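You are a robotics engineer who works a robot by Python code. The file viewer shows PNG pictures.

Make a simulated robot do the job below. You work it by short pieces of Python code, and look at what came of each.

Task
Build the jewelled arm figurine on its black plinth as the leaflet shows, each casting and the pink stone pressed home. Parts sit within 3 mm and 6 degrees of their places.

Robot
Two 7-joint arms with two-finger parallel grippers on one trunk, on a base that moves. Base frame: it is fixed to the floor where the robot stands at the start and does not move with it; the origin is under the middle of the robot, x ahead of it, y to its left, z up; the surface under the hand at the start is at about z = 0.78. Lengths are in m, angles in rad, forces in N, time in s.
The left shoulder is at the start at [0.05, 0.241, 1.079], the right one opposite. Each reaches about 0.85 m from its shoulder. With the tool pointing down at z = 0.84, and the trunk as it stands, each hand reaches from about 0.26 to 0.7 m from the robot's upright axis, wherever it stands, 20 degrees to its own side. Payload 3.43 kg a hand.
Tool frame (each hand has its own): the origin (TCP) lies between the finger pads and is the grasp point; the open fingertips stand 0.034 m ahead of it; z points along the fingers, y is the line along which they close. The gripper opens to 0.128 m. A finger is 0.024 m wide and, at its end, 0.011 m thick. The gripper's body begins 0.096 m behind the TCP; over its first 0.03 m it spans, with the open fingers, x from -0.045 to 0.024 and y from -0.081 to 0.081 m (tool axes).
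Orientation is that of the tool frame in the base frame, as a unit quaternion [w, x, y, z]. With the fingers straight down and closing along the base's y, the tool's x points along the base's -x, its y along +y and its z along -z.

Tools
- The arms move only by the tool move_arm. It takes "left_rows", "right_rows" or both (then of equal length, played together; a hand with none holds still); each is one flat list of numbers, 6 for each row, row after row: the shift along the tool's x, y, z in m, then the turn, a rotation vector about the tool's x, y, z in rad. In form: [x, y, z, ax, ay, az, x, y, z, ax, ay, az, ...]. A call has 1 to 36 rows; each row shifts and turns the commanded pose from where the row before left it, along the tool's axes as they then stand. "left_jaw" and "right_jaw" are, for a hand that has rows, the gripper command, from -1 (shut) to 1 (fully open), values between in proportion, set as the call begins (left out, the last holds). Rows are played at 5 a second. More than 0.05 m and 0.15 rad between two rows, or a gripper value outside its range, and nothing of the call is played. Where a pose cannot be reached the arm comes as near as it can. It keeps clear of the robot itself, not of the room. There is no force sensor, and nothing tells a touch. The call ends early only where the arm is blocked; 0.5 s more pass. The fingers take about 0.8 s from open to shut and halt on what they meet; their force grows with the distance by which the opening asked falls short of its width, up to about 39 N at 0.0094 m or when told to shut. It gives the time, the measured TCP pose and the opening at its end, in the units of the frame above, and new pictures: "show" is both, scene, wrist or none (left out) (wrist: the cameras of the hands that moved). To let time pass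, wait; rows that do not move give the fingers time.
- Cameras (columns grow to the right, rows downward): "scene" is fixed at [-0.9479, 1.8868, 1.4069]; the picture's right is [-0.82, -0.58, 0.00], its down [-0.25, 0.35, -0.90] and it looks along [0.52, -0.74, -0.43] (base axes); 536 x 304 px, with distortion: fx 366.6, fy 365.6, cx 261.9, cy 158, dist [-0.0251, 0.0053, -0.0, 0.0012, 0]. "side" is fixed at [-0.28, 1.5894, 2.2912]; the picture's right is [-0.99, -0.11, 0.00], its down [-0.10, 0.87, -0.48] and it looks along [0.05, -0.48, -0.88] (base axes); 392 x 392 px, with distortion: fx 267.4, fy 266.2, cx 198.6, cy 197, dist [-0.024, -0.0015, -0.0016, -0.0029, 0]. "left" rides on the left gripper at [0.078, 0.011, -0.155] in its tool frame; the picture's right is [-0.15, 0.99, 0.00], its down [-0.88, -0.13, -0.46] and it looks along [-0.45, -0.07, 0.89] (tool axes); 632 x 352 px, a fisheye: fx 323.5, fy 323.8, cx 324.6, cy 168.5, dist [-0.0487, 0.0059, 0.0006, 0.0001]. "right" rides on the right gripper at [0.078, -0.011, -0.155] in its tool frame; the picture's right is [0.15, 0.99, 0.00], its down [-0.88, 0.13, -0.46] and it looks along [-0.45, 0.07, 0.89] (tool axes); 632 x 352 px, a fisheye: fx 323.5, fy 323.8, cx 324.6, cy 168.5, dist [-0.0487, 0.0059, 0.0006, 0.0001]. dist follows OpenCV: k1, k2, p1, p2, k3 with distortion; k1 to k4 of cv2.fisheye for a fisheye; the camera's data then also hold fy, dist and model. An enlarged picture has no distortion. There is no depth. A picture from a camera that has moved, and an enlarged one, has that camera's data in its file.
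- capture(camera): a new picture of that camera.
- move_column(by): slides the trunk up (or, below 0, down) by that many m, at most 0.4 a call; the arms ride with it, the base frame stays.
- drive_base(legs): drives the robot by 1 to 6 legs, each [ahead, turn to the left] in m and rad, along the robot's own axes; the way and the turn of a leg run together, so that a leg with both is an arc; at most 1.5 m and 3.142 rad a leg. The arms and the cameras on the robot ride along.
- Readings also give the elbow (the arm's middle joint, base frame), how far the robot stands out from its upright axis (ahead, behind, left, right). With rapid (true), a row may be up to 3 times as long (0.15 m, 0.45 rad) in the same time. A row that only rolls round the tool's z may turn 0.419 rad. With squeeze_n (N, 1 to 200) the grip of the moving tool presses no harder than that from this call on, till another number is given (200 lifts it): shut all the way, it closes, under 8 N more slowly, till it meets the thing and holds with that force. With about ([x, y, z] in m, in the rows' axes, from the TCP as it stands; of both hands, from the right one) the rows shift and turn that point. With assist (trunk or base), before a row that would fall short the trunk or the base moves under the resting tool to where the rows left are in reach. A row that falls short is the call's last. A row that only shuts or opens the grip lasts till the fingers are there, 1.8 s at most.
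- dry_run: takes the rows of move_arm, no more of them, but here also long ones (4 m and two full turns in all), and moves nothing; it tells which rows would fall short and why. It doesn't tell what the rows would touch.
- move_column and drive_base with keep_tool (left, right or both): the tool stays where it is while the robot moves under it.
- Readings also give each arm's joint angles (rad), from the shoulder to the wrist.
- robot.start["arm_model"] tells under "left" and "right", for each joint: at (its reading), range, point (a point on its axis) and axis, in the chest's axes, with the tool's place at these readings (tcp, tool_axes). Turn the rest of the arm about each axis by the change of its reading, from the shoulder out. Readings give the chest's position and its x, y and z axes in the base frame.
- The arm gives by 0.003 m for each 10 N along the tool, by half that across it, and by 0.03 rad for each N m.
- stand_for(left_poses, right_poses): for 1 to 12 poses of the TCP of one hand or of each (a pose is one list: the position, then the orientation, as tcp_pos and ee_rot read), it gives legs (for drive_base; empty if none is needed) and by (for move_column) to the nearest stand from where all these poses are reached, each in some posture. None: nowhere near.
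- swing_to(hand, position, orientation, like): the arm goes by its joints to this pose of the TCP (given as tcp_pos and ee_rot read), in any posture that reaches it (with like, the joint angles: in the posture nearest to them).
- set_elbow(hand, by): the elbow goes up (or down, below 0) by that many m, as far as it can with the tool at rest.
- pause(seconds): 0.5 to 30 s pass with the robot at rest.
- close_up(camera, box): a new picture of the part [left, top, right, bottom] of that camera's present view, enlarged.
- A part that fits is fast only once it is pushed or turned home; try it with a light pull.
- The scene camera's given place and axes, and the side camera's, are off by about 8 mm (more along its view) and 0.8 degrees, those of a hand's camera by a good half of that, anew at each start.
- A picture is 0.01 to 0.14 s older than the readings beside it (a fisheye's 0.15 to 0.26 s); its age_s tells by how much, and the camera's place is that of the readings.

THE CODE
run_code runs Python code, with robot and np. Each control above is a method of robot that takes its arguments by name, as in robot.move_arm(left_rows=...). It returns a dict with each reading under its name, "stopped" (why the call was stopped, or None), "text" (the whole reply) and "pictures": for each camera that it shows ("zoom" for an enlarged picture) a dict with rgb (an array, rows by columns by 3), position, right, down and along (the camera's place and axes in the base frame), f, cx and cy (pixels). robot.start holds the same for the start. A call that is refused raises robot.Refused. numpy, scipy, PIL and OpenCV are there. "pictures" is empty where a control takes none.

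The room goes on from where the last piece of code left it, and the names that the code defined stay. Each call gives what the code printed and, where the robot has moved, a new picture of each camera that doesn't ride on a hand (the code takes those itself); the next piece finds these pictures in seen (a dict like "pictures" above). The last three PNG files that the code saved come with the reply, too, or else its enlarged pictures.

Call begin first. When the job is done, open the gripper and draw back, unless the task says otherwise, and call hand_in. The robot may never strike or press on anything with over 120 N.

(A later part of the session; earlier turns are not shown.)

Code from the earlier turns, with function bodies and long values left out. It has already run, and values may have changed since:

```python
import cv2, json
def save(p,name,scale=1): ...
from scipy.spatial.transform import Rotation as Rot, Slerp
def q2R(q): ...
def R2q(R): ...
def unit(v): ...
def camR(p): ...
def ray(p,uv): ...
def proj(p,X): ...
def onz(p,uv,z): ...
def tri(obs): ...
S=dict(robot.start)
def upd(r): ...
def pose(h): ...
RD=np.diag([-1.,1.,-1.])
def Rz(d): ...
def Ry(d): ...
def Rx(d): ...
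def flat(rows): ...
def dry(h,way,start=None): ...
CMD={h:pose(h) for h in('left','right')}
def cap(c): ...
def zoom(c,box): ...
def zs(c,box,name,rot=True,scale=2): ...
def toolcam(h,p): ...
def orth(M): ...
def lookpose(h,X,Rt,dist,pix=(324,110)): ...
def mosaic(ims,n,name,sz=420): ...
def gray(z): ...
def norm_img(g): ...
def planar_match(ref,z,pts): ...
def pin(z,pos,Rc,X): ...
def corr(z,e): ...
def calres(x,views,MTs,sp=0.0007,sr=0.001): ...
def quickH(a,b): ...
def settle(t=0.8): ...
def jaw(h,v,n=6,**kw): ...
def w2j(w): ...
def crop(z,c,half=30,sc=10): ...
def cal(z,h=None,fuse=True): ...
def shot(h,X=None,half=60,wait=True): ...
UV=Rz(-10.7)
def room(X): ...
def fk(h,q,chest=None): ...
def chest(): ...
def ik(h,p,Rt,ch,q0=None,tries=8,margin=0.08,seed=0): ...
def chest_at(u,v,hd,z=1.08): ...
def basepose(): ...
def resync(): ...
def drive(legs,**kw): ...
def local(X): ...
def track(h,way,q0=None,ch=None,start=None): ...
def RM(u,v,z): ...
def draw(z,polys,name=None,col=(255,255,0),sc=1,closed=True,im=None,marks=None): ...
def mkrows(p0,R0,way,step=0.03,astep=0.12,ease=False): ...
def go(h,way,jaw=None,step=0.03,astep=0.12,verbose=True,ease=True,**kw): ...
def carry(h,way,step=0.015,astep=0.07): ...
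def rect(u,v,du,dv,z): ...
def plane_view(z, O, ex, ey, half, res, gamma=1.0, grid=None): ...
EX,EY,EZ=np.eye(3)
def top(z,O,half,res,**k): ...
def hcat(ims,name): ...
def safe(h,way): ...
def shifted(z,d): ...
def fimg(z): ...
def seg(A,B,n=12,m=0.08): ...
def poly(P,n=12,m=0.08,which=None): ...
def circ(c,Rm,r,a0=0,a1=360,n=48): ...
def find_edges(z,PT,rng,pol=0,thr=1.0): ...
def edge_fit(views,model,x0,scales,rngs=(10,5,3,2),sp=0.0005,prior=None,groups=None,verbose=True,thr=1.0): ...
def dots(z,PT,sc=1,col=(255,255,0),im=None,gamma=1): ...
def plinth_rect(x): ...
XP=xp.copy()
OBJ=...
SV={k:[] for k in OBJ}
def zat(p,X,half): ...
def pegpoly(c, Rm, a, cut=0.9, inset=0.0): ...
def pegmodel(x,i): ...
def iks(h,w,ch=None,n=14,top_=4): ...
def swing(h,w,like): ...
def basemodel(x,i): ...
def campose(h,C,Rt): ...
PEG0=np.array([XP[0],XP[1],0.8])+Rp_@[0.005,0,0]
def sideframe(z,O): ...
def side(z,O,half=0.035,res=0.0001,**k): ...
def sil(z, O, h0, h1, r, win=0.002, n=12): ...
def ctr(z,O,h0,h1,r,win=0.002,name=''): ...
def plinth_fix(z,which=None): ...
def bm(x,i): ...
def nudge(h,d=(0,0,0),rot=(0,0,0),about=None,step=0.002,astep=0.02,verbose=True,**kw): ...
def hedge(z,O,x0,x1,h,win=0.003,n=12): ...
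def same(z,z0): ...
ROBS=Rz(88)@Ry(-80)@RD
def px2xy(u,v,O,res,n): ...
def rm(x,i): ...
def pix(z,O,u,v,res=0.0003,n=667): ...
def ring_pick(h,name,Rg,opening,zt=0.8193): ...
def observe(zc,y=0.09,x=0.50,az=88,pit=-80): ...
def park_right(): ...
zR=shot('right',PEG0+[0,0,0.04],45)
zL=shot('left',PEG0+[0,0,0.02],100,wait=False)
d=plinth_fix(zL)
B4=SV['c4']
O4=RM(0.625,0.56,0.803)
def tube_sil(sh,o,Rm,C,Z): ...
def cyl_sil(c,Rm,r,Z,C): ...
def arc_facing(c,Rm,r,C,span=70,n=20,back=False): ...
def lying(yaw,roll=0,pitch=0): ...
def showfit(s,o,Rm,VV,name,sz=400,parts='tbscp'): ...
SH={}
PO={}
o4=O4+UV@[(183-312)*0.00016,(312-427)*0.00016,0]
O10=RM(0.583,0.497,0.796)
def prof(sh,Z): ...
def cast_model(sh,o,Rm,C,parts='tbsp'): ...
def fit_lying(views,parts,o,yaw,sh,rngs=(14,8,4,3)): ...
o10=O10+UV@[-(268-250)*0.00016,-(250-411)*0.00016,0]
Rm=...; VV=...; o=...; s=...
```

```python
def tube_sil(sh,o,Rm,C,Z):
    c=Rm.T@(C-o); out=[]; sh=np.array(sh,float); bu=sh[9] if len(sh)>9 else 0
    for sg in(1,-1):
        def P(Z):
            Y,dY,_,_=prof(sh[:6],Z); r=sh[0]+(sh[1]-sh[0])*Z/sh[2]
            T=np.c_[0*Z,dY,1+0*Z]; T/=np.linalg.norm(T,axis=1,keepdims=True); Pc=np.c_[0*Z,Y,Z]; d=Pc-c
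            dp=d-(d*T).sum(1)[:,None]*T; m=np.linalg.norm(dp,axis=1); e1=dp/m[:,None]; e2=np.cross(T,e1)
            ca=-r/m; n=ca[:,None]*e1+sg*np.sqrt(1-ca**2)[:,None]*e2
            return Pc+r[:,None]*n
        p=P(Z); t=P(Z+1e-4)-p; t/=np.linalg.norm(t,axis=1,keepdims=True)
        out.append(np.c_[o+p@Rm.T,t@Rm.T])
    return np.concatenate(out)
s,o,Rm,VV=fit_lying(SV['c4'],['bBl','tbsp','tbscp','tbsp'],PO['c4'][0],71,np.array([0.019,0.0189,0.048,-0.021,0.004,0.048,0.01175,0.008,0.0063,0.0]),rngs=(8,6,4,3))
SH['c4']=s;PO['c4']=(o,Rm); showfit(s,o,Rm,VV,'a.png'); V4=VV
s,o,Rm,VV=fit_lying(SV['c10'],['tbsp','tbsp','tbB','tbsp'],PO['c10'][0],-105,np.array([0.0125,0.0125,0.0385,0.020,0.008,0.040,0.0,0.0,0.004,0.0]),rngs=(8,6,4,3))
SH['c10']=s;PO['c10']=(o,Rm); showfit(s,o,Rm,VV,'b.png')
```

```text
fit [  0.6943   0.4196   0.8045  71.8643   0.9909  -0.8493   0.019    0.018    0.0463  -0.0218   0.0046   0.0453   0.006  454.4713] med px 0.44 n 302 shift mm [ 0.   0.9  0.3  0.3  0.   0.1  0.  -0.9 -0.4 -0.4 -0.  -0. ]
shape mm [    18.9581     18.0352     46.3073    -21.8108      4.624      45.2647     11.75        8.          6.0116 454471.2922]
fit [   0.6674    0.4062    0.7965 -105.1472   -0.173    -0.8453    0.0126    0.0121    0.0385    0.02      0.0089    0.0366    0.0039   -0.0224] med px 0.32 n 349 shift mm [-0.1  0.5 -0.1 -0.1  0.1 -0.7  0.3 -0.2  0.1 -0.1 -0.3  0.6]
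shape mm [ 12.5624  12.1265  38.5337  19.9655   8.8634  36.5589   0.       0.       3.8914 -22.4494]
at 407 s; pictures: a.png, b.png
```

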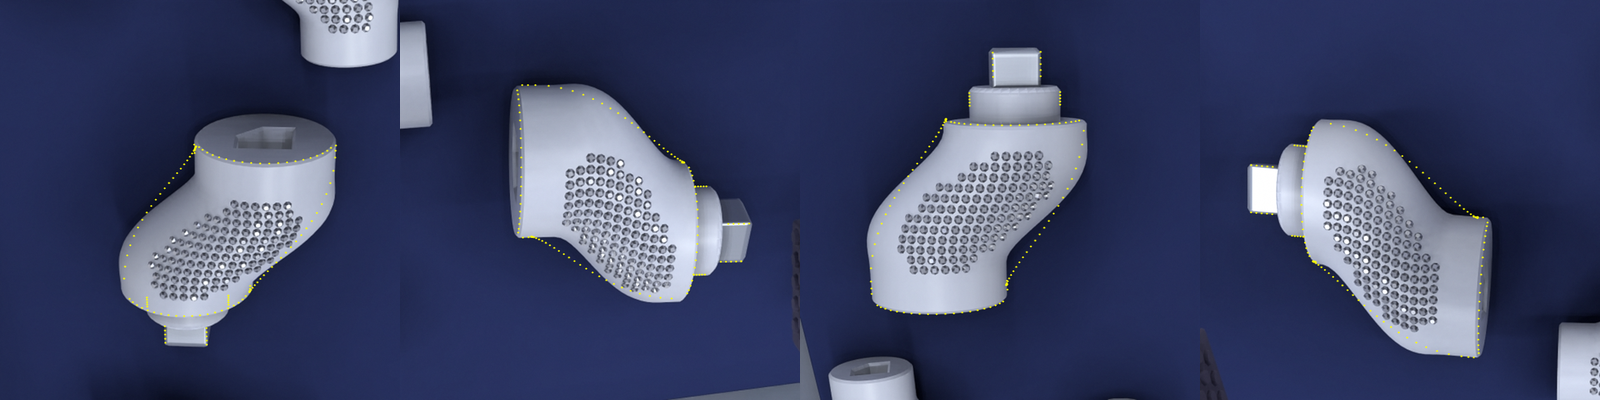

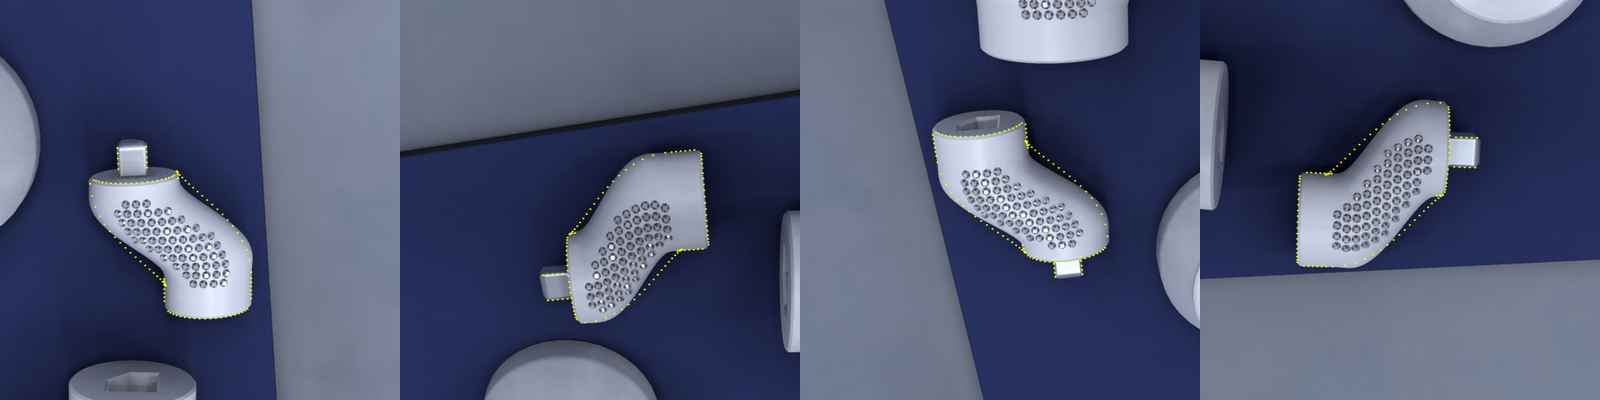

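```python
def tube_sil(sh,o,Rm,C,Z):
    c=Rm.T@(C-o); r=sh[0]; a0=np.arctan2(-c[1],-c[0]); da=np.arccos(-r/np.hypot(c[0],c[1])); out=[]
    for sg in(1,-1):
        a=a0+sg*da; p=np.c_[r*np.cos(a)+0*Z,r*np.sin(a)+0*Z,Z]; out.append(np.c_[o+p@Rm.T,np.tile(Rm[:,2],(len(Z),1))])
    return np.concatenate(out)
def fit_lying(views,parts,o,yaw,sh,rngs=(8,5,3),free=True):
    def unpack(x):
        s=np.array(sh,float); s[[0,1,2,3,6,8]]=x[6:12]; return s,x[:3],lying(x[3],x[4],x[5])
    x0=np.r_[o,yaw,0,0,np.array(sh)[[0,1,2,3,6,8]]]
    x,VV=edge_fit(views,lambda x,i:cast_model(*unpack(x),views[i]['position'],parts[i]),x0,[1e-3]*3+[1]*3+[1e-3]*6,rngs=rngs,sp=0.0004,prior=lambda x:np.r_[x[4:6]/1.0,(x[6:12]-x0[6:12])/0.0007],thr=2)
    s,o,Rm=unpack(x); print('shape mm',s[:9]*1000)
    return s,o,Rm,VV
def showfit(s,o,Rm,VV,name,sz=400,parts='lbscp'):
    mosaic([dots(z,cast_model(s,o,Rm,z['position'],parts)) for z in VV],len(VV),name,sz)
sh=SH['c4'][:9].copy(); sh[1]=0.0188
s,o,Rm,VV=fit_lying(SV['c4'],['bBl','lbscp','lbscp','lbscp'],PO['c4'][0],71.8,sh); SH['c4']=s;PO['c4']=(o,Rm)
s,o,Rm,VV=fit_lying(SV['c10'],['lbsp','lbsp','lbB','lbsp'],PO['c10'][0],-105.2,SH['c10'][:9]); SH['c10']=s;PO['c10']=(o,Rm)
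RPT=np.array([[0,0,1.],[0,1,0],[-1,0,0]])  # tool axes in the part's frame (columns): x=-Z, y=Y, z=X
def grip_in_part(sh,tip=0.010,gap=0.0008): return np.array([tip-0.034,sh[3],sh[2]+sh[7]+gap+0.012])
def toolpose(o,Rm,g): return (o+Rm@g,Rm@RPT)
def boxd(P,lo,hi): return np.linalg.norm(np.maximum(0,np.maximum(np.array(lo)-P,P-np.array(hi))),axis=-1)
def clear(h,q,ch):
    p,Rt,P,A=fk(h,q); pts_=np.array([P[3]+(P[5]-P[3])*t for t in(0,.33,.66,1)]+[P[5]+(p-P[5])*0.45])
    d=min(boxd(pts_,[-.14,-.16,-.12],[.13,.16,.12]).min(),boxd(pts_,[-.14,-.14,-.32],[.14,.14,-.12]).min())
    W=room(pts_@ch[1].T+ch[0]); t=boxd(W,[0.29,-2,0],[2,3,0.78]).min()
    return round(float(d),3),round(float(t),3)
def best(h,w,ch,q0s,tries=3):
    out=[]
    for q0 in q0s:
        for m,q,e in ik(h,w[0],w[1],ch,q0,1):
            out.append((m,clear(h,q,ch),np.round(q,2),np.round(room(e),2)))
    out.sort(key=lambda a:-min(a[0],(a[1][0]-0.06)*8,(a[1][1]-0.05)*8)); return out[0] if out else None
QL=[[1.6,1.0,-1.5,2.0,1.6,-1.6,1.0],[0.3,1.2,-0.5,2.2,1.6,-1.2,0.5],[0.3,0.5,-0.3,2.0,2.0,-0.3,0]]
QR=[[1.1,0.66,-1.43,1.78,-0.43,0.55,1.58]]
Rfig=Rz(XP[3])
for nm,zs_ in(('c4',0.9065),('c6',0.98),('c8',1.06)):
  w=(np.array([0.486,0.405,zs_]),Rfig@RPT)
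  for u,v,hd,zc in[(-0.05,0.2,0,1.08),(-0.10,0.2,0,1.08),(-0.15,0.25,0,1.08),(-0.05,0.2,0,1.18),(-0.05,0.2,25,1.08),(-0.08,0.25,20,1.08)]:
    ch=chest_at(u,v,hd,zc); print(nm,(u,v,hd,zc),best('left',w,ch,QL),'R',(best('right',campose('right',[0.50,0.09,zs_-0.05],ROBS),ch,QR) or [None])[:2])
```

```text
fit [ 0.6944  0.4195  0.8032 71.7467  0.5565 -0.5931  0.019   0.0182  0.0465 -0.0219  0.012   0.0061] med px 0.27 n 299 shift mm [-0.   0.4  0.4 -0.2  0.2 -0.1  0.4 -0.5 -0.1 -0.1 -0.1 -0.1]
shape mm [ 18.9612  18.2455  46.5466 -21.9151   4.624   45.2647  11.955    8.       6.051 ]
fit [   0.6674    0.4062    0.7966 -105.0976   -0.3141   -0.7699    0.0125    0.0122    0.0385    0.0199    0.        0.0039] med px 0.25 n 273 shift mm [-0.   0.6 -0.2 -0.1  0.1 -0.5  0.3 -0.2  0.2 -0.1 -0.3  0.5]
shape mm [12.4813 12.2045 38.5368 19.9145  8.8634 36.5589  0.      0.      3.905 ]
c4 (-0.05, 0.2, 0, 1.08) None R (0.71, (0.255, 0.148))
c4 (-0.1, 0.2, 0, 1.08) (0.19, (0.17, 0.128), array([-0.  ,  0.86, -0.52,  2.32, -0.74, -1.04,  1.37]), array([-0.03,  0.67,  0.87])) R (0.57, (0.24, 0.148))
c4 (-0.15, 0.25, 0, 1.08) (0.35, (0.167, 0.127), array([ 0.16,  0.56, -0.56,  2.16, -0.73, -0.99,  1.14]), array([-0.04,  0.65,  0.82])) R (0.48, (0.234, 0.148))
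c4 (-0.05, 0.2, 0, 1.18) (0.35, (0.136, 0.128), array([-0.21,  0.86, -0.65,  2.16, -1.18, -1.03,  1.75]), array([-0.03,  0.67,  0.97])) R (0.61, (0.223, 0.148))
c4 (-0.05, 0.2, 25, 1.08) (0.37, (0.133, 0.127), array([ 0.29,  0.48, -0.81,  2.15, -0.61, -0.81,  1.05]), array([-0.08,  0.6 ,  0.81])) R (0.73, (0.308, 0.148))
c4 (-0.08, 0.25, 20, 1.08) (0.41, (0.118, 0.127), array([ 0.29,  0.37, -0.84,  2.11, -0.71, -0.91,  1.03]), array([-0.06,  0.62,  0.8 ])) R (0.9, (0.319, 0.148))
c6 (-0.05, 0.2, 0, 1.08) None R (0.75, (0.271, 0.222))
c6 (-0.1, 0.2, 0, 1.08) None R (0.62, (0.256, 0.222))
c6 (-0.15, 0.25, 0, 1.08) (0.23, (0.174, 0.201), array([ 0.33,  0.58, -0.54,  2.28, -0.51, -1.17,  0.97]), array([0.  , 0.65, 0.84])) R (0.56, (0.249, 0.222))
c6 (-0.05, 0.2, 0, 1.18) (0.13, (0.136, 0.201), array([-0.17,  0.95, -0.58,  2.39, -0.95, -1.11,  1.55]), array([-0.02,  0.69,  0.99])) R (0.69, (0.247, 0.222))
c6 (-0.05, 0.2, 25, 1.08) (0.24, (0.147, 0.201), array([ 0.47,  0.48, -0.81,  2.27, -0.38, -1.01,  0.91]), array([-0.03,  0.62,  0.84])) R (0.65, (0.311, 0.222))
c6 (-0.08, 0.25, 20, 1.08) (0.29, (0.132, 0.201), array([ 0.46,  0.35, -0.83,  2.23, -0.5 , -1.1 ,  0.87]), array([-0.01,  0.63,  0.82])) R (0.82, (0.326, 0.222))
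c8 (-0.05, 0.2, 0, 1.08) None R (0.75, (0.276, 0.301))
c8 (-0.1, 0.2, 0, 1.08) None R (0.63, (0.262, 0.291))
c8 (-0.15, 0.25, 0, 1.08) (0.17, (0.193, 0.253), array([ 0.66,  0.68, -0.62,  2.35, -0.26, -1.41,  0.95]), array([0.06, 0.68, 0.89])) R (0.57, (0.256, 0.298))
c8 (-0.05, 0.2, 0, 1.18) None R (0.74, (0.268, 0.302))
c8 (-0.05, 0.2, 25, 1.08) (0.18, (0.168, 0.276), array([ 0.78,  0.51, -0.84,  2.33, -0.14, -1.25,  0.91]), array([0.02, 0.65, 0.89])) R (0.64, (0.313, 0.3))
c8 (-0.08, 0.25, 20, 1.08) (0.22, (0.159, 0.252), array([ 0.75,  0.35, -0.85,  2.29, -0.28, -1.35,  0.85]), array([0.05, 0.65, 0.87])) R (0.8, (0.329, 0.285))
at 407 s; pictures: none, as the robot has not moved
```

```python
park_right()
o,Rm=PO['c4']; Rm=lying(71.7); g=grip_in_part(SH['c4']); pg,Rg=toolpose(o,Rm,g); print(pg,room(pg))
way=[(np.array([0.60,0.43,0.96]),Rz(30)@RD),(pg+[0,0,0.06],Rg),(pg,Rg)]
print(safe('left',way))
go('left',way[:2],jaw=w2j(0.034))
p=shot('left'); z=zat(p,o+Rm@[0,-0.015,0.04],55); z6=zat(p,OBJ['c6'],60); SV['c6'].append(z6)
def fingers(w,opening,th=0.011):
    out=[]
    for sg in(1,-1): out.append(w[0]+np.array([[0.012,sg*opening/2,0.034],[0.012,sg*(opening/2+th),0.034],[-0.012,sg*(opening/2+th),0.034],[-0.012,sg*opening/2,0.034]])@w[1].T)
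    return out
a=dots(z,cast_model(SH['c4'],*PO['c4'],z['position'],'lbscp')); draw(z,fingers((pg,Rg),0.034),im=a,col=(0,255,0))
b=draw(z6,fingers((pg,Rg),0.034),col=(0,255,0))
hcat([a,b],'a.png')
```

```text
[0.7364 0.4766 0.8272] [0.6351 0.605  0.8272]
True
left at [0.7353 0.4767 0.8856] err mm [-1.1  0.1 -1.6] rot [-0.02  0.41 -0.09] w 0.034
at 417 s; pictures: scene, side, a.png
```

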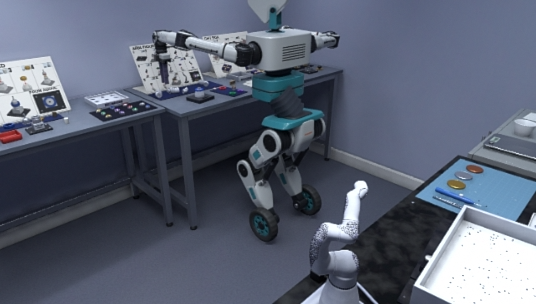

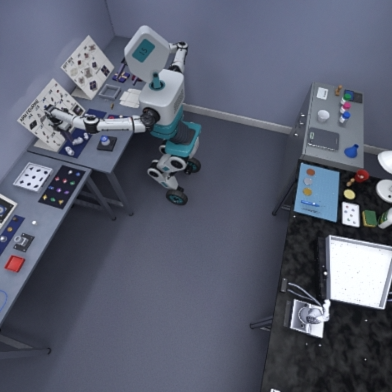

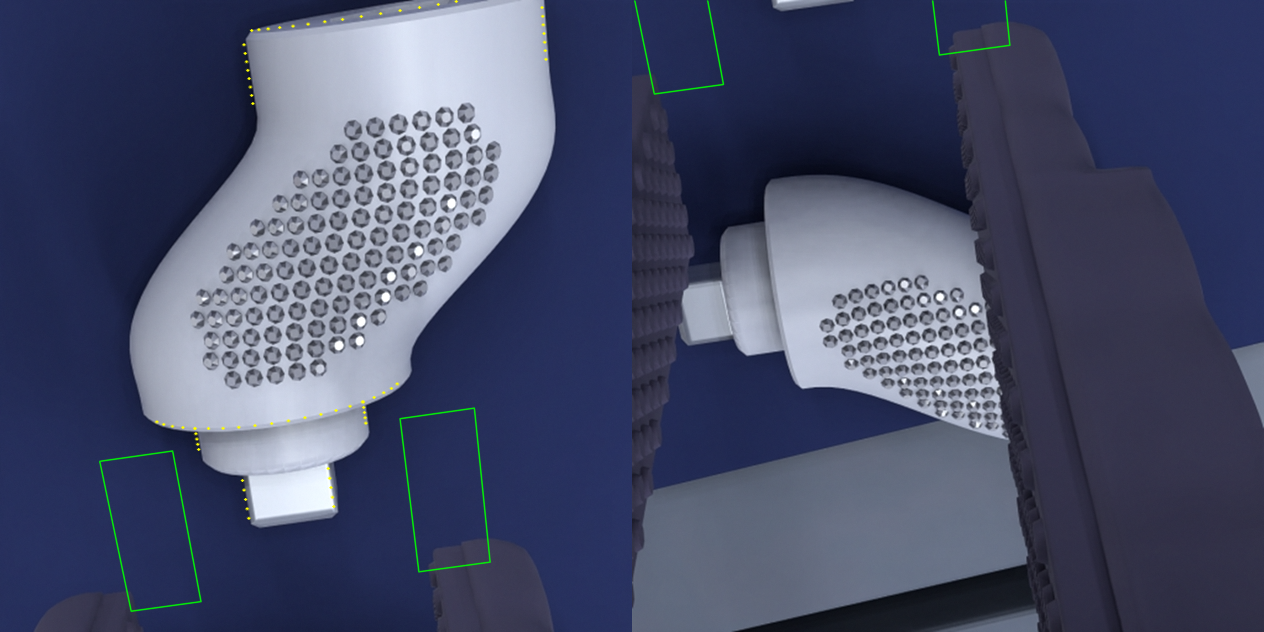

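```python
def locate(z,name,o,Rm,parts='lbscp',sz=0.0004,rngs=(10,5,3),srot=(1,1,3)):
    s=SH[name]
    f=lambda x:(o+x[:3],Rm@Rot.from_rotvec(np.radians(x[3:6])).as_matrix())
    x,_=edge_fit([z],lambda x,i:cast_model(s,*f(x),z['position'],parts),np.zeros(6),[1e-3]*3+[1]*3,rngs=rngs,sp=0,prior=lambda x:np.r_[x[2]/sz*2,x[3]/3,x[4]/0.2,x[5]/0.2],thr=2)
    return f(x)
def approach_cast(name,opening,tip=0.010,gap=0.001,h='left'):
    o,Rm=PO[name]; s=SH[name]; g=grip_in_part(s,tip,gap)
    yaw=np.degrees(np.arctan2(Rm[1,2],Rm[0,2])); pg,Rg=toolpose(o,lying(yaw),g)
    go(h,(pg+[0,0,0.028],Rg),step=0.01,jaw=w2j(opening))
    for k in range(2):
        z=shot(h,o+Rm@[0,s[3]/2,s[2]*0.65],85); o2,R2=locate(z,name,o,Rm)
        yaw=np.degrees(np.arctan2(R2[1,2],R2[0,2])); pb=o2+R2@[0,s[3],s[2]+s[7]]
        want=pb+lying(yaw)@(g-[0,s[3],s[2]+s[7]]); d=want-z['pt']; print('to go',d*1000,'yaw',yaw)
        dyaw=Rot.from_matrix(lying(yaw)@RPT@z['Rt'].T).as_rotvec()
        if k==0: go(h,(CMD[h][0]+d,Rot.from_rotvec(dyaw).as_matrix()@CMD[h][1]),step=0.005)
        elif np.linalg.norm(d[:2])>0.0004: nudge(h,np.r_[d[:2],0]*1000); z=shot(h,o+Rm@[0,s[3]/2,s[2]*0.65],85); o2,R2=locate(z,name,o,Rm); print('left',(o2+R2@g-z['pt'])*1000)
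    return z,o2,R2
z,o2,R2=approach_cast('c4',0.034)
a=dots(z,cast_model(SH['c4'],o2,R2,z['position'],'lbscp')); draw(z,fingers((z['pt'],z['Rt']),0.034),im=a,col=(0,255,0)); hcat([a],'a.png')
```

```text
left at [0.7369 0.4762 0.854 ] err mm [ 0.5 -0.6 -1.2] rot [-0.2   0.28  0.03] w 0.034
fit [ 0.0007 -0.001  -0.0002  0.0939  0.4158  0.0564] med px 0.20 n 79 shift mm []
to go [  0.7802  -0.1762 -27.3913] yaw 71.65122792058094
left at [0.7357 0.475  0.8269] err mm [-1.5 -1.6 -0.9] rot [-0.17  0.06  0.1 ] w 0.034
fit [-0.0002 -0.0008 -0.      0.1112  0.0818  0.0575] med px 0.25 n 76 shift mm []
to go [ 0.1841  0.1958 -0.481 ] yaw 71.63056793158509
at 422 s; pictures: scene, side, a.png
```

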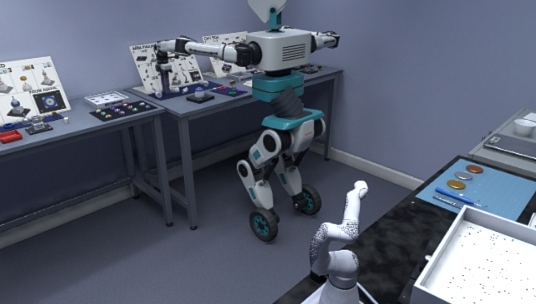

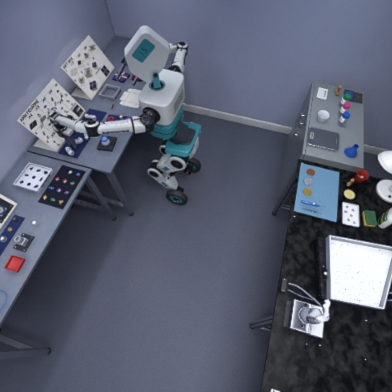

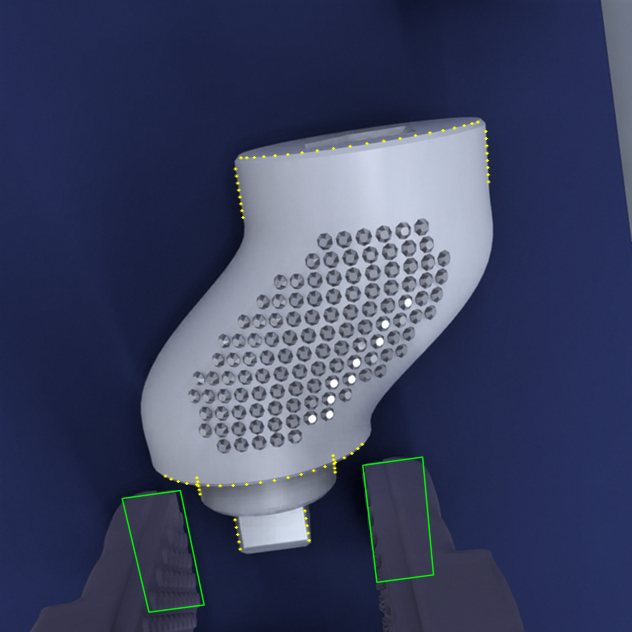

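```python
BOX=[230,0,420,190]
def own(h='left',box=BOX):
    settle(); return cal(zoom(h,box),h)
za=own()
jaw('left',-1,8,squeeze_n=200); print(S['left_width'])
zb=own()
nudge('left',(0,0,8),step=0.002)
zc=own(); settle(3); zd=own()
mosaic([za['rgb'],zb['rgb'],zc['rgb'],zd['rgb']],4,'a.png',400); print(S['left_width'])
```

```text
0.0118
left at [0.7361 0.4762 0.8352] err mm [-1.1 -0.4 -0.6] rot [-0.04 -0.13  0.2 ] w 0.0118
0.0118
at 433 s; pictures: scene, side, a.png
```

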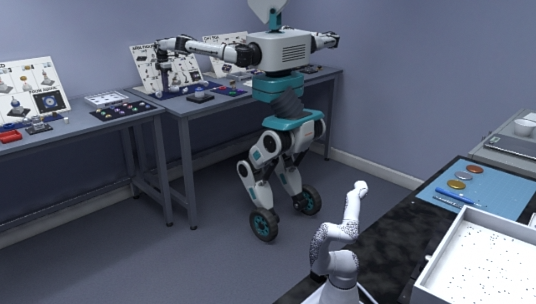

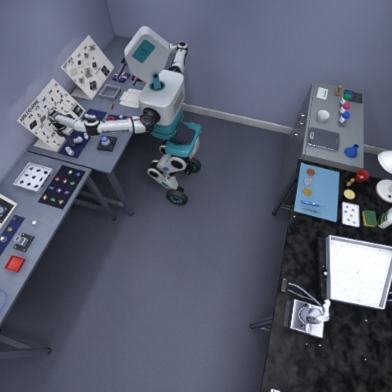

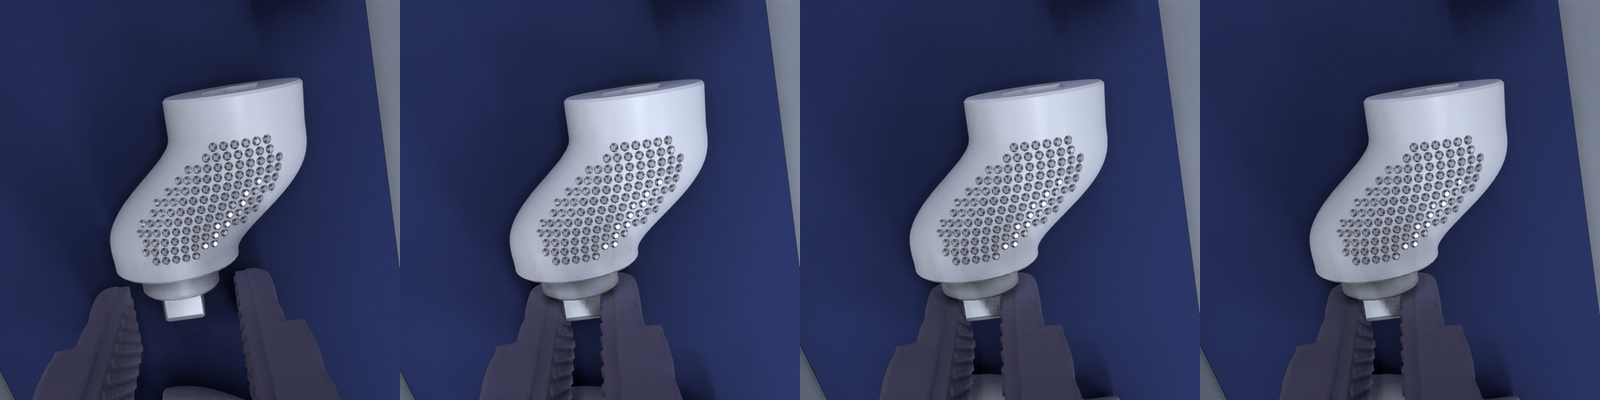

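```python
RH=Rfig@RPT
carry('left',(CMD['left'][0]+[0,0,0.06],CMD['left'][1]))
way=[(np.array([0.66,0.40,0.93]),Rz(0)@Ry(-15)@RD),(np.array([0.66,0.38,0.97]),RH)]
print(safe('left',way))
for o_ in track('left',[way[0],(np.array([0.66,0.39,0.95]),Ry(-50)@RD),way[1]]): print(o_ and (o_[0],o_[1],room(o_[2])))
```

```text
left at [0.7365 0.4745 0.8954] err mm [-0.7 -2.1 -0.4] rot [-0.04 -0.13  0.1 ] w 0.0118
True
(0.37, array([ 1.6586,  0.8382, -1.4242,  1.6042,  1.4197, -1.6322,  0.9583]), array([0.2959, 0.7009, 1.0943]))
(0.38, array([ 1.3755,  0.9858, -1.238 ,  2.1312,  0.7268, -1.5253,  1.2681]), array([0.2604, 0.7325, 1.0421]))
(0.25, array([ 0.3173,  0.6319, -0.5065,  2.266 , -0.484 , -1.1469,  1.0012]), array([0.1706, 0.662 , 0.8344]))
at 435 s; pictures: scene, side
```

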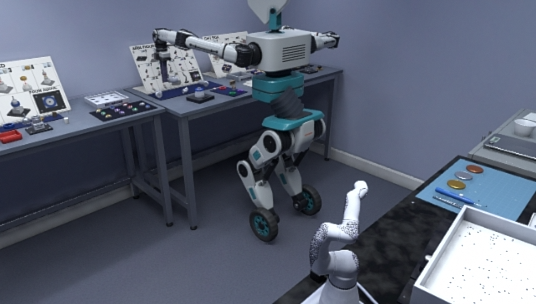

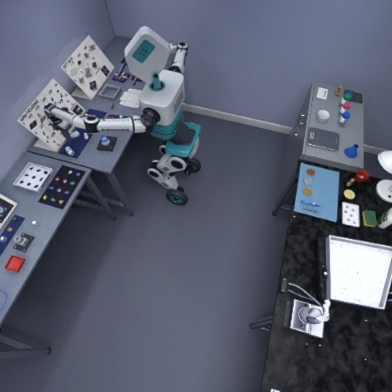

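```python
way=[(np.array([0.66,0.40,0.94]),Rz(0)@Ry(-15)@RD),(np.array([0.66,0.39,0.99]),Ry(-55)@RD),(np.array([0.66,0.39,1.01]),RH)]
assert safe('left',way)
for w_ in way: carry('left',w_); print(room(S['left_elbow']),S['left_joint angles'])
r=drive([[-0.05,0],[0,33]],keep_tool='both'); print(S['left_width'],CMD['left'][0],CMD['right'][0],room(S['left_elbow']),room(S['right_elbow']),S['left_joint angles'],S['right_joint angles'])
```

```text
left at [0.6592 0.3999 0.9395] err mm [-0.8 -0.1 -0.5] rot [-0.14  0.05  0.21] w 0.0118
[0.2832 0.6924 1.165 ] [2.021, 0.815, -1.909, 1.606, 1.66, -1.407, 0.97]
left at [0.6594 0.3895 0.9913] err mm [-0.6 -0.5  1.3] rot [0.1  0.08 0.05] w 0.0118
[0.243  0.7343 1.1639] [2.101, 0.972, -1.998, 2.175, 0.848, -1.295, 1.553]
left at [0.6595 0.3882 1.0105] err mm [-0.5 -1.8  0.5] rot [-0.08  0.16  0.1 ] w 0.0118
[0.2568 0.7367 1.1156] [1.861, 0.991, -2.14, 2.323, -0.131, -1.496, 1.916]
stopped: None base (array([-0.0345,  0.2504]), np.float64(30.979755063928952)) [0.691, 0.28, 0.324, 0.599]
0.0118 [0.661  0.3816 1.0098] [ 0.4054 -0.0022  1.0201] [0.1359 0.6578 1.1012] [ 0.076  -0.2294  1.1472] [1.679, 0.127, -1.916, 1.538, -0.093, -1.016, 1.96] [1.257, 2.386, -1.386, 2.187, -0.15, 1.035, 1.592]
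at 453 s; pictures: scene, side
```

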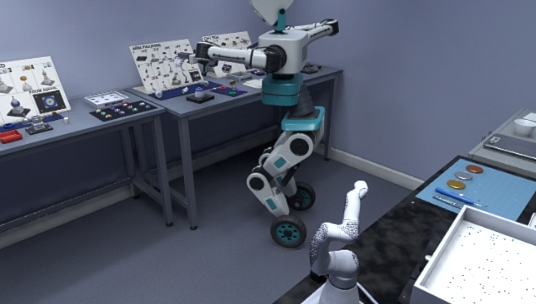

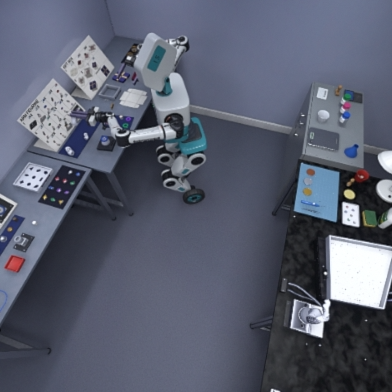

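```python
J1=PEG0+[0,0,0.043]
g=grip_in_part(SH['c4'],0.010,0.001)
pw,Rw=toolpose(J1,Rfig,g); print(pw)
way=[(np.r_[pw[:2],1.0],Rw),(pw+[0,0,0.05],Rw)]
assert safe('left',way+[(pw,Rw)])
carry('left',way); print(room(S['left_elbow']),S['left_joint angles'])
observe(0.855); print(S['right_joint angles'])
zR=shot('right',J1+[0,0,0.05],65); zL=own()
hcat([side(zR,J1+[0,0,0.05],half=0.06,res=0.0002,grid=0.01),side(zL,J1+[0,0,0.05],half=0.06,res=0.0002,grid=0.01)],'a.png')
```

```text
[0.4855 0.4052 0.9105]
left at [0.4857 0.4046 0.9999] err mm [ 0.2 -0.6 -0.1] rot [ 0.08 -0.    0.26] w 0.0118
left at [0.4861 0.4072 0.9599] err mm [ 0.6  2.  -0.6] rot [ 0.16 -0.16  0.18] w 0.0118
[0.0875 0.7107 1.0868] [1.628, 0.349, -2.068, 2.21, -0.274, -1.529, 1.983]
right at [0.4963 0.2561 0.9044] err mm [ 1.9 -0.3 -0. ] rot [ 0.18 -0.01 -0.01] w 0.1279
elbow [ 0.3526 -0.1452  1.035 ]
[1.079, 1.347, -1.457, 1.977, -0.087, 0.517, 1.285]
at 465 s; pictures: scene, side, a.png
```

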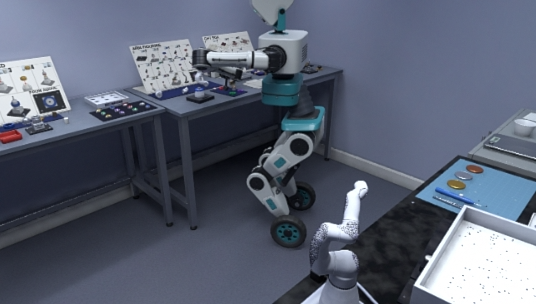

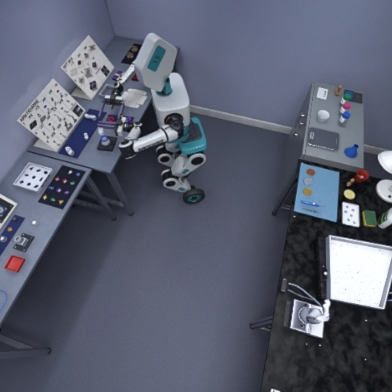

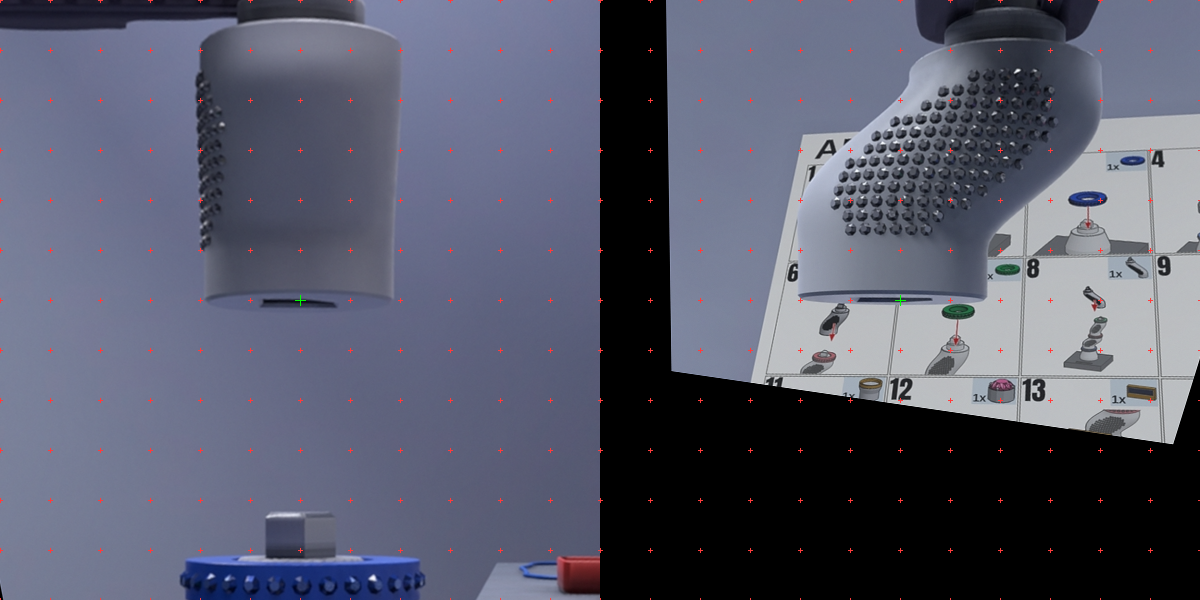

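```python
nudge('left',(0,-1.0,-36),step=0.006)
def two_views(J,hz=0.02):
    zR=shot('right',J+[0,0,hz],55); p=cal(cap('left'),'left'); u=proj(p,J+[0,0,hz])[0]
    hh=min(60,max(u[1],8)); zL=cal(zoom('left',[u[0]-75,max(u[1]-hh,0),u[0]+75,max(u[1]-hh,0)+2*hh]),'left')
    return zR,zL
def show2(zR,zL,J,hz=0.02,half=0.035,res=0.00012,name='a.png'):
    hcat([side(z,J+[0,0,hz],half=half,res=res,grid=0.005,gamma=0.8) for z in(zR,zL)],name)
def measure(zR,zL,J,gap,r0,a,win=0.0025):
    out=[];E=[]
    for nm,z in(('R',zR),('L',zL)):
        pg_=ctr(z,J,0.0025,0.0065,a,win,nm+' peg'); c=ctr(z,J,gap+0.0025,gap+0.009,r0,win,nm+' cast'); out.append(c-pg_); E.append(sideframe(z,J)[0][:2])
    d=np.linalg.solve(np.array(E),np.array(out))*1000; print('casting - peg (mm)',d); return d
zR,zL=two_views(J1); show2(zR,zL,J1); d=measure(zR,zL,J1,0.014,0.019,0.007)
```

```text
left at [0.4851 0.405  0.924 ] err mm [-0.4  0.8 -0.5] rot [-0.   -0.08  0.18] w 0.0118
R peg edges [-6.92  7.  ] centre 0.04 width 13.92
R cast edges [-18.54  19.06] centre 0.26 width 37.60
L peg edges [-7.42  7.04] centre -0.19 width 14.46
L cast edges [-18.6   19.14] centre 0.27 width 37.74
casting - peg (mm) [ 0.2008 -0.4545]
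at 468 s; pictures: scene, side, a.png
```

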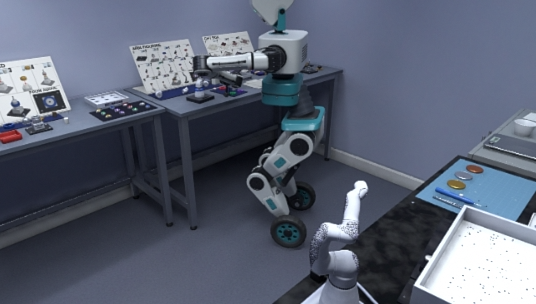

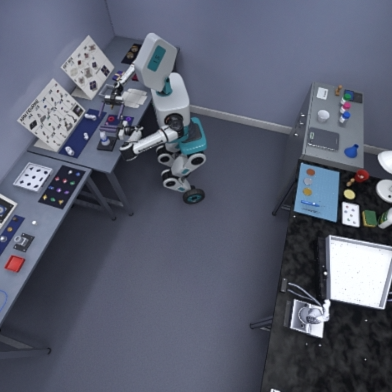

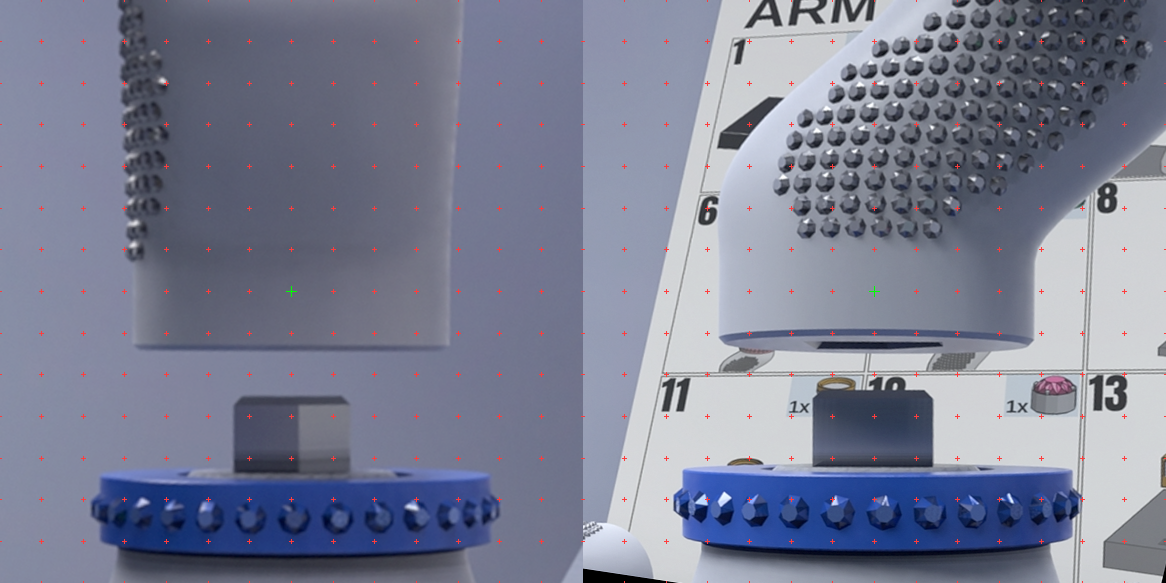

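```python
def peg_bias(z,J,a):
    P=pegpoly(J+[0,0,0.004],Rfig,a); ex,dp=sideframe(z,J); D=(J-z['position'])@dp
    s=((P-z['position'])@ex)*D/((P-z['position'])@dp); return (s.min()+s.max())/2
def measure(zR,zL,J,gap,r0,a,win=0.0025):
    out=[];E=[]
    for nm,z in(('R',zR),('L',zL)):
        pg_=ctr(z,J,0.0015,0.0055,a,win,nm+' peg')-peg_bias(z,J,a); c=ctr(z,J,gap+0.0025,gap+0.009,r0,win,nm+' cast'); out.append(c-pg_); E.append(sideframe(z,J)[0][:2])
    d=np.linalg.solve(np.array(E),np.array(out))*1000; print('casting - peg (mm)',d); return d
d=measure(zR,zL,J1,0.014,0.019,0.007)
ims=[]
for k,dz in enumerate((-5,-4,-5.5)):
    nudge('left',((-d[0],-d[1],dz) if k==0 else (0,0,dz)),step=0.001)
    zR,zL=two_views(J1,0.01); ims.append(np.concatenate([side(z,J1+[0,0,0.008],half=0.028,res=0.00014,grid=0.005,gamma=0.8)[60:340] for z in(zR,zL)],0))
hcat(ims,'a.png')
```

```text
R peg edges [-6.94  7.02] centre 0.04 width 13.96
R cast edges [-18.54  19.06] centre 0.26 width 37.60
L peg edges [-7.42  7.04] centre -0.19 width 14.46
L cast edges [-18.6   19.14] centre 0.27 width 37.74
casting - peg (mm) [ 0.2102 -0.1304]
left at [0.4858 0.4044 0.9204] err mm [0.5 0.  0.9] rot [0.   0.   0.35] w 0.0118
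left at [0.4856 0.4063 0.9154] err mm [ 0.3  1.9 -0.1] rot [-0.   -0.    0.18] w 0.0118
left at [0.4865 0.4042 0.911 ] err mm [ 1.2 -0.2  1. ] rot [ 0.16 -0.    0.35] w 0.0118
at 477 s; pictures: scene, side, a.png
```

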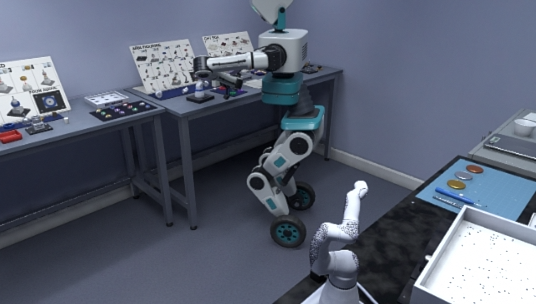

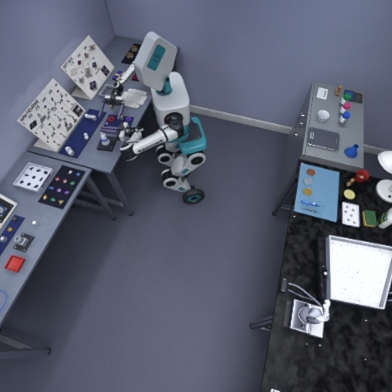

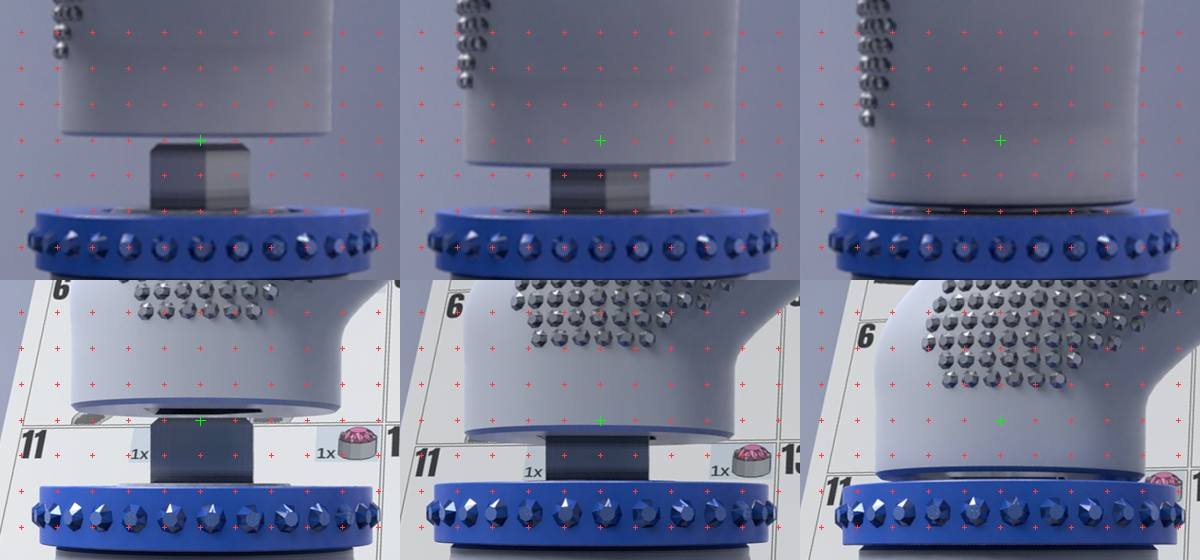

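```python
def patch_shift(a,b,box):
    x0,y0,x1,y1=box; ga,gb=[cv2.cvtColor(i,cv2.COLOR_RGB2GRAY).astype(np.float32) for i in(a,b)]; m=45
    r=cv2.matchTemplate(gb[max(y0-m,0):y1+m,max(x0-m,0):x1+m],ga[y0:y1,x0:x1],cv2.TM_CCOEFF_NORMED); j,i=np.unravel_index(r.argmax(),r.shape)
    def sub(v,k): return 0 if k in(0,len(v)-1) else 0.5*(v[k-1]-v[k+1])/(v[k-1]-2*v[k]+v[k+1])
    return np.array([i+sub(r[j],i)+max(x0-m,0)-x0,-(j+sub(r[:,i],j)+max(y0-m,0)-y0)])*0.1
def mm_box(x0,x1,h0,h1): return [int(300+x0*10),int(300-h1*10),int(300+x1*10),int(300-h0*10)]
def press_seq(J,dzs,r0,ref=None,show=True,d_xy=(0,0)):
    ims=[]; 
    def views():
        zR,zL=two_views(J,0.01); return [side(z,J+[0,0,0.005],half=0.03,res=0.0001) for z in(zR,zL)]
    ref=ref or views(); r=r0*1000
    for dz in dzs:
        nudge('left',(0,0,dz),step=0.0007); v=views()
        up=[patch_shift(ref[0],v[0],mm_box(-r-2,-r+8,4,20)),patch_shift(ref[1],v[1],mm_box(-9,9,7,18))]
        lo=[patch_shift(ref[k],v[k],mm_box(-r,r,-13,-7.5)) for k in(0,1)]
        print('   dz',dz,'casting vs ring: R',np.round(up[0]-lo[0],2),'L',np.round(up[1]-lo[1],2),' ring in R',np.round(lo[0],2))
        ims.append(np.concatenate([cv2.resize(a[150:480],None,fx=0.6,fy=0.6,interpolation=cv2.INTER_AREA) for a in v],0))
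    if show: hcat(ims[-4:],'a.png')
    return ref
ref=press_seq(J1,[-1,-1,-1,2.4,1.0],0.019)
```

```text
left at [0.4864 0.405  0.91  ] err mm [1.1 0.6 1. ] rot [-0.08 -0.16  0.1 ] w 0.0118
   dz -1 casting vs ring: R [-0.11 -0.72] L [-0.4  -0.97]  ring in R [-0.04  0.06]
left at [0.4863 0.405  0.91  ] err mm [1.  0.6 2. ] rot [-0.08 -0.16  0.26] w 0.0118
   dz -1 casting vs ring: R [-0.13 -0.74] L [-0.41 -0.97]  ring in R [-0.06  0.09]
left at [0.4863 0.405  0.9099] err mm [1.  0.6 2.9] rot [-0.   -0.32  0.18] w 0.0118
   dz -1 casting vs ring: R [-0.13 -0.74] L [-0.37 -0.9 ]  ring in R [-0.05  0.07]
left at [0.4863 0.405  0.9099] err mm [1.  0.6 0.5] rot [-0.   -0.32  0.35] w 0.0118
   dz 2.4 casting vs ring: R [-0.13 -0.74] L [-0.37 -0.9 ]  ring in R [-0.1   0.03]
left at [0.4864 0.405  0.91  ] err mm [ 1.1  0.6 -0.4] rot [-0.   -0.16  0.35] w 0.0118
   dz 1.0 casting vs ring: R [-0.09 -0.72] L [-0.4  -0.88]  ring in R [-0.1   0.09]
at 488 s; pictures: scene, side, a.png
```

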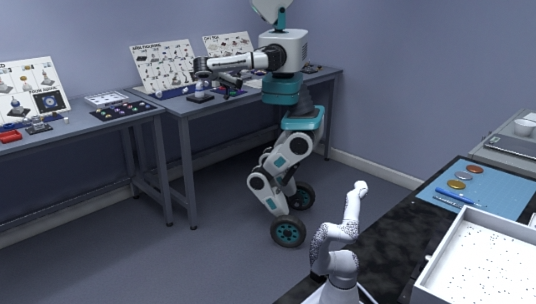

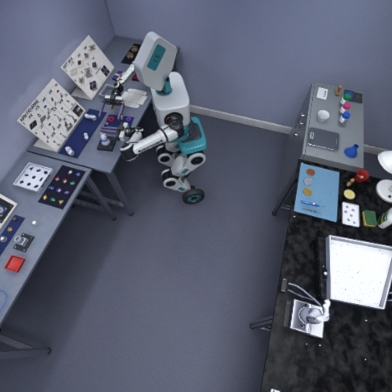

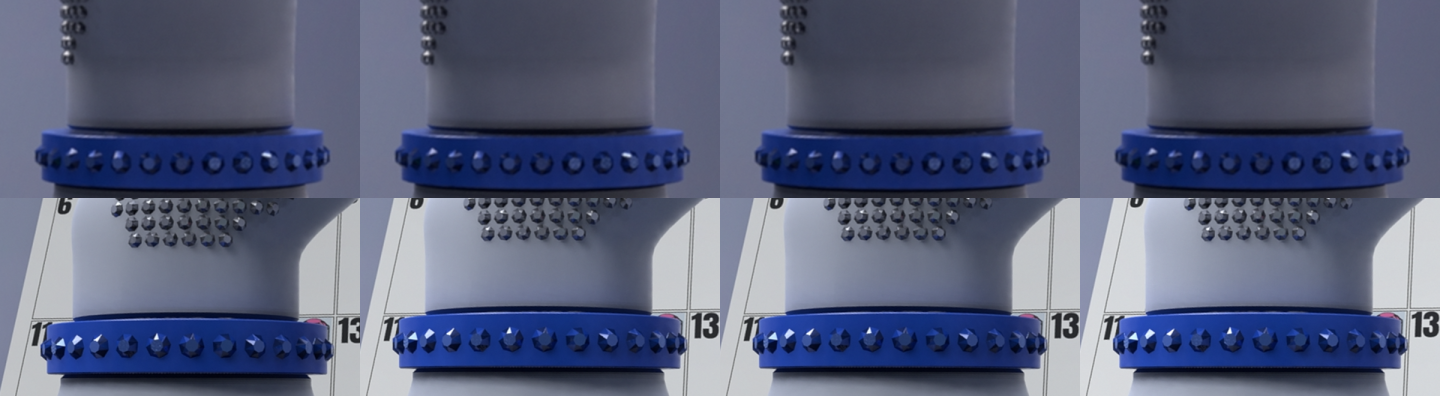

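```python
press_seq(J1,[0.6,-1.7],0.019,ref,show=False)
jaw('left',w2j(0.034),6)
p0=CMD['left'][0]
go('left',(p0+[-0.012,0,0.02],CMD['left'][1]),step=0.006)
zR,zL=two_views(J1,0.03); show2(zR,zL,J1,0.03,half=0.045,res=0.00015)
J2=J1+Rfig@[0,SH['c4'][3],SH['c4'][2]+0.008]; print(J2)
```

```text
left at [0.4864 0.405  0.91  ] err mm [ 1.1  0.6 -1. ] rot [-0.   -0.16  0.18] w 0.0118
   dz 0.6 casting vs ring: R [-0.06 -0.74] L [-0.46 -0.94]  ring in R [-0.07  0.06]
left at [0.4863 0.405  0.91  ] err mm [1.  0.6 0.7] rot [-0.   -0.16  0.18] w 0.0118
   dz -1.7 casting vs ring: R [-0.09 -0.75] L [-0.45 -0.95]  ring in R [-0.05 -0.  ]
left at [0.4734 0.4042 0.929 ] err mm [ 0.1 -0.2 -0.3] rot [-0.   -0.16  0.18] w 0.0347
[0.5095 0.4046 0.8975]
at 496 s; pictures: scene, side, a.png
```

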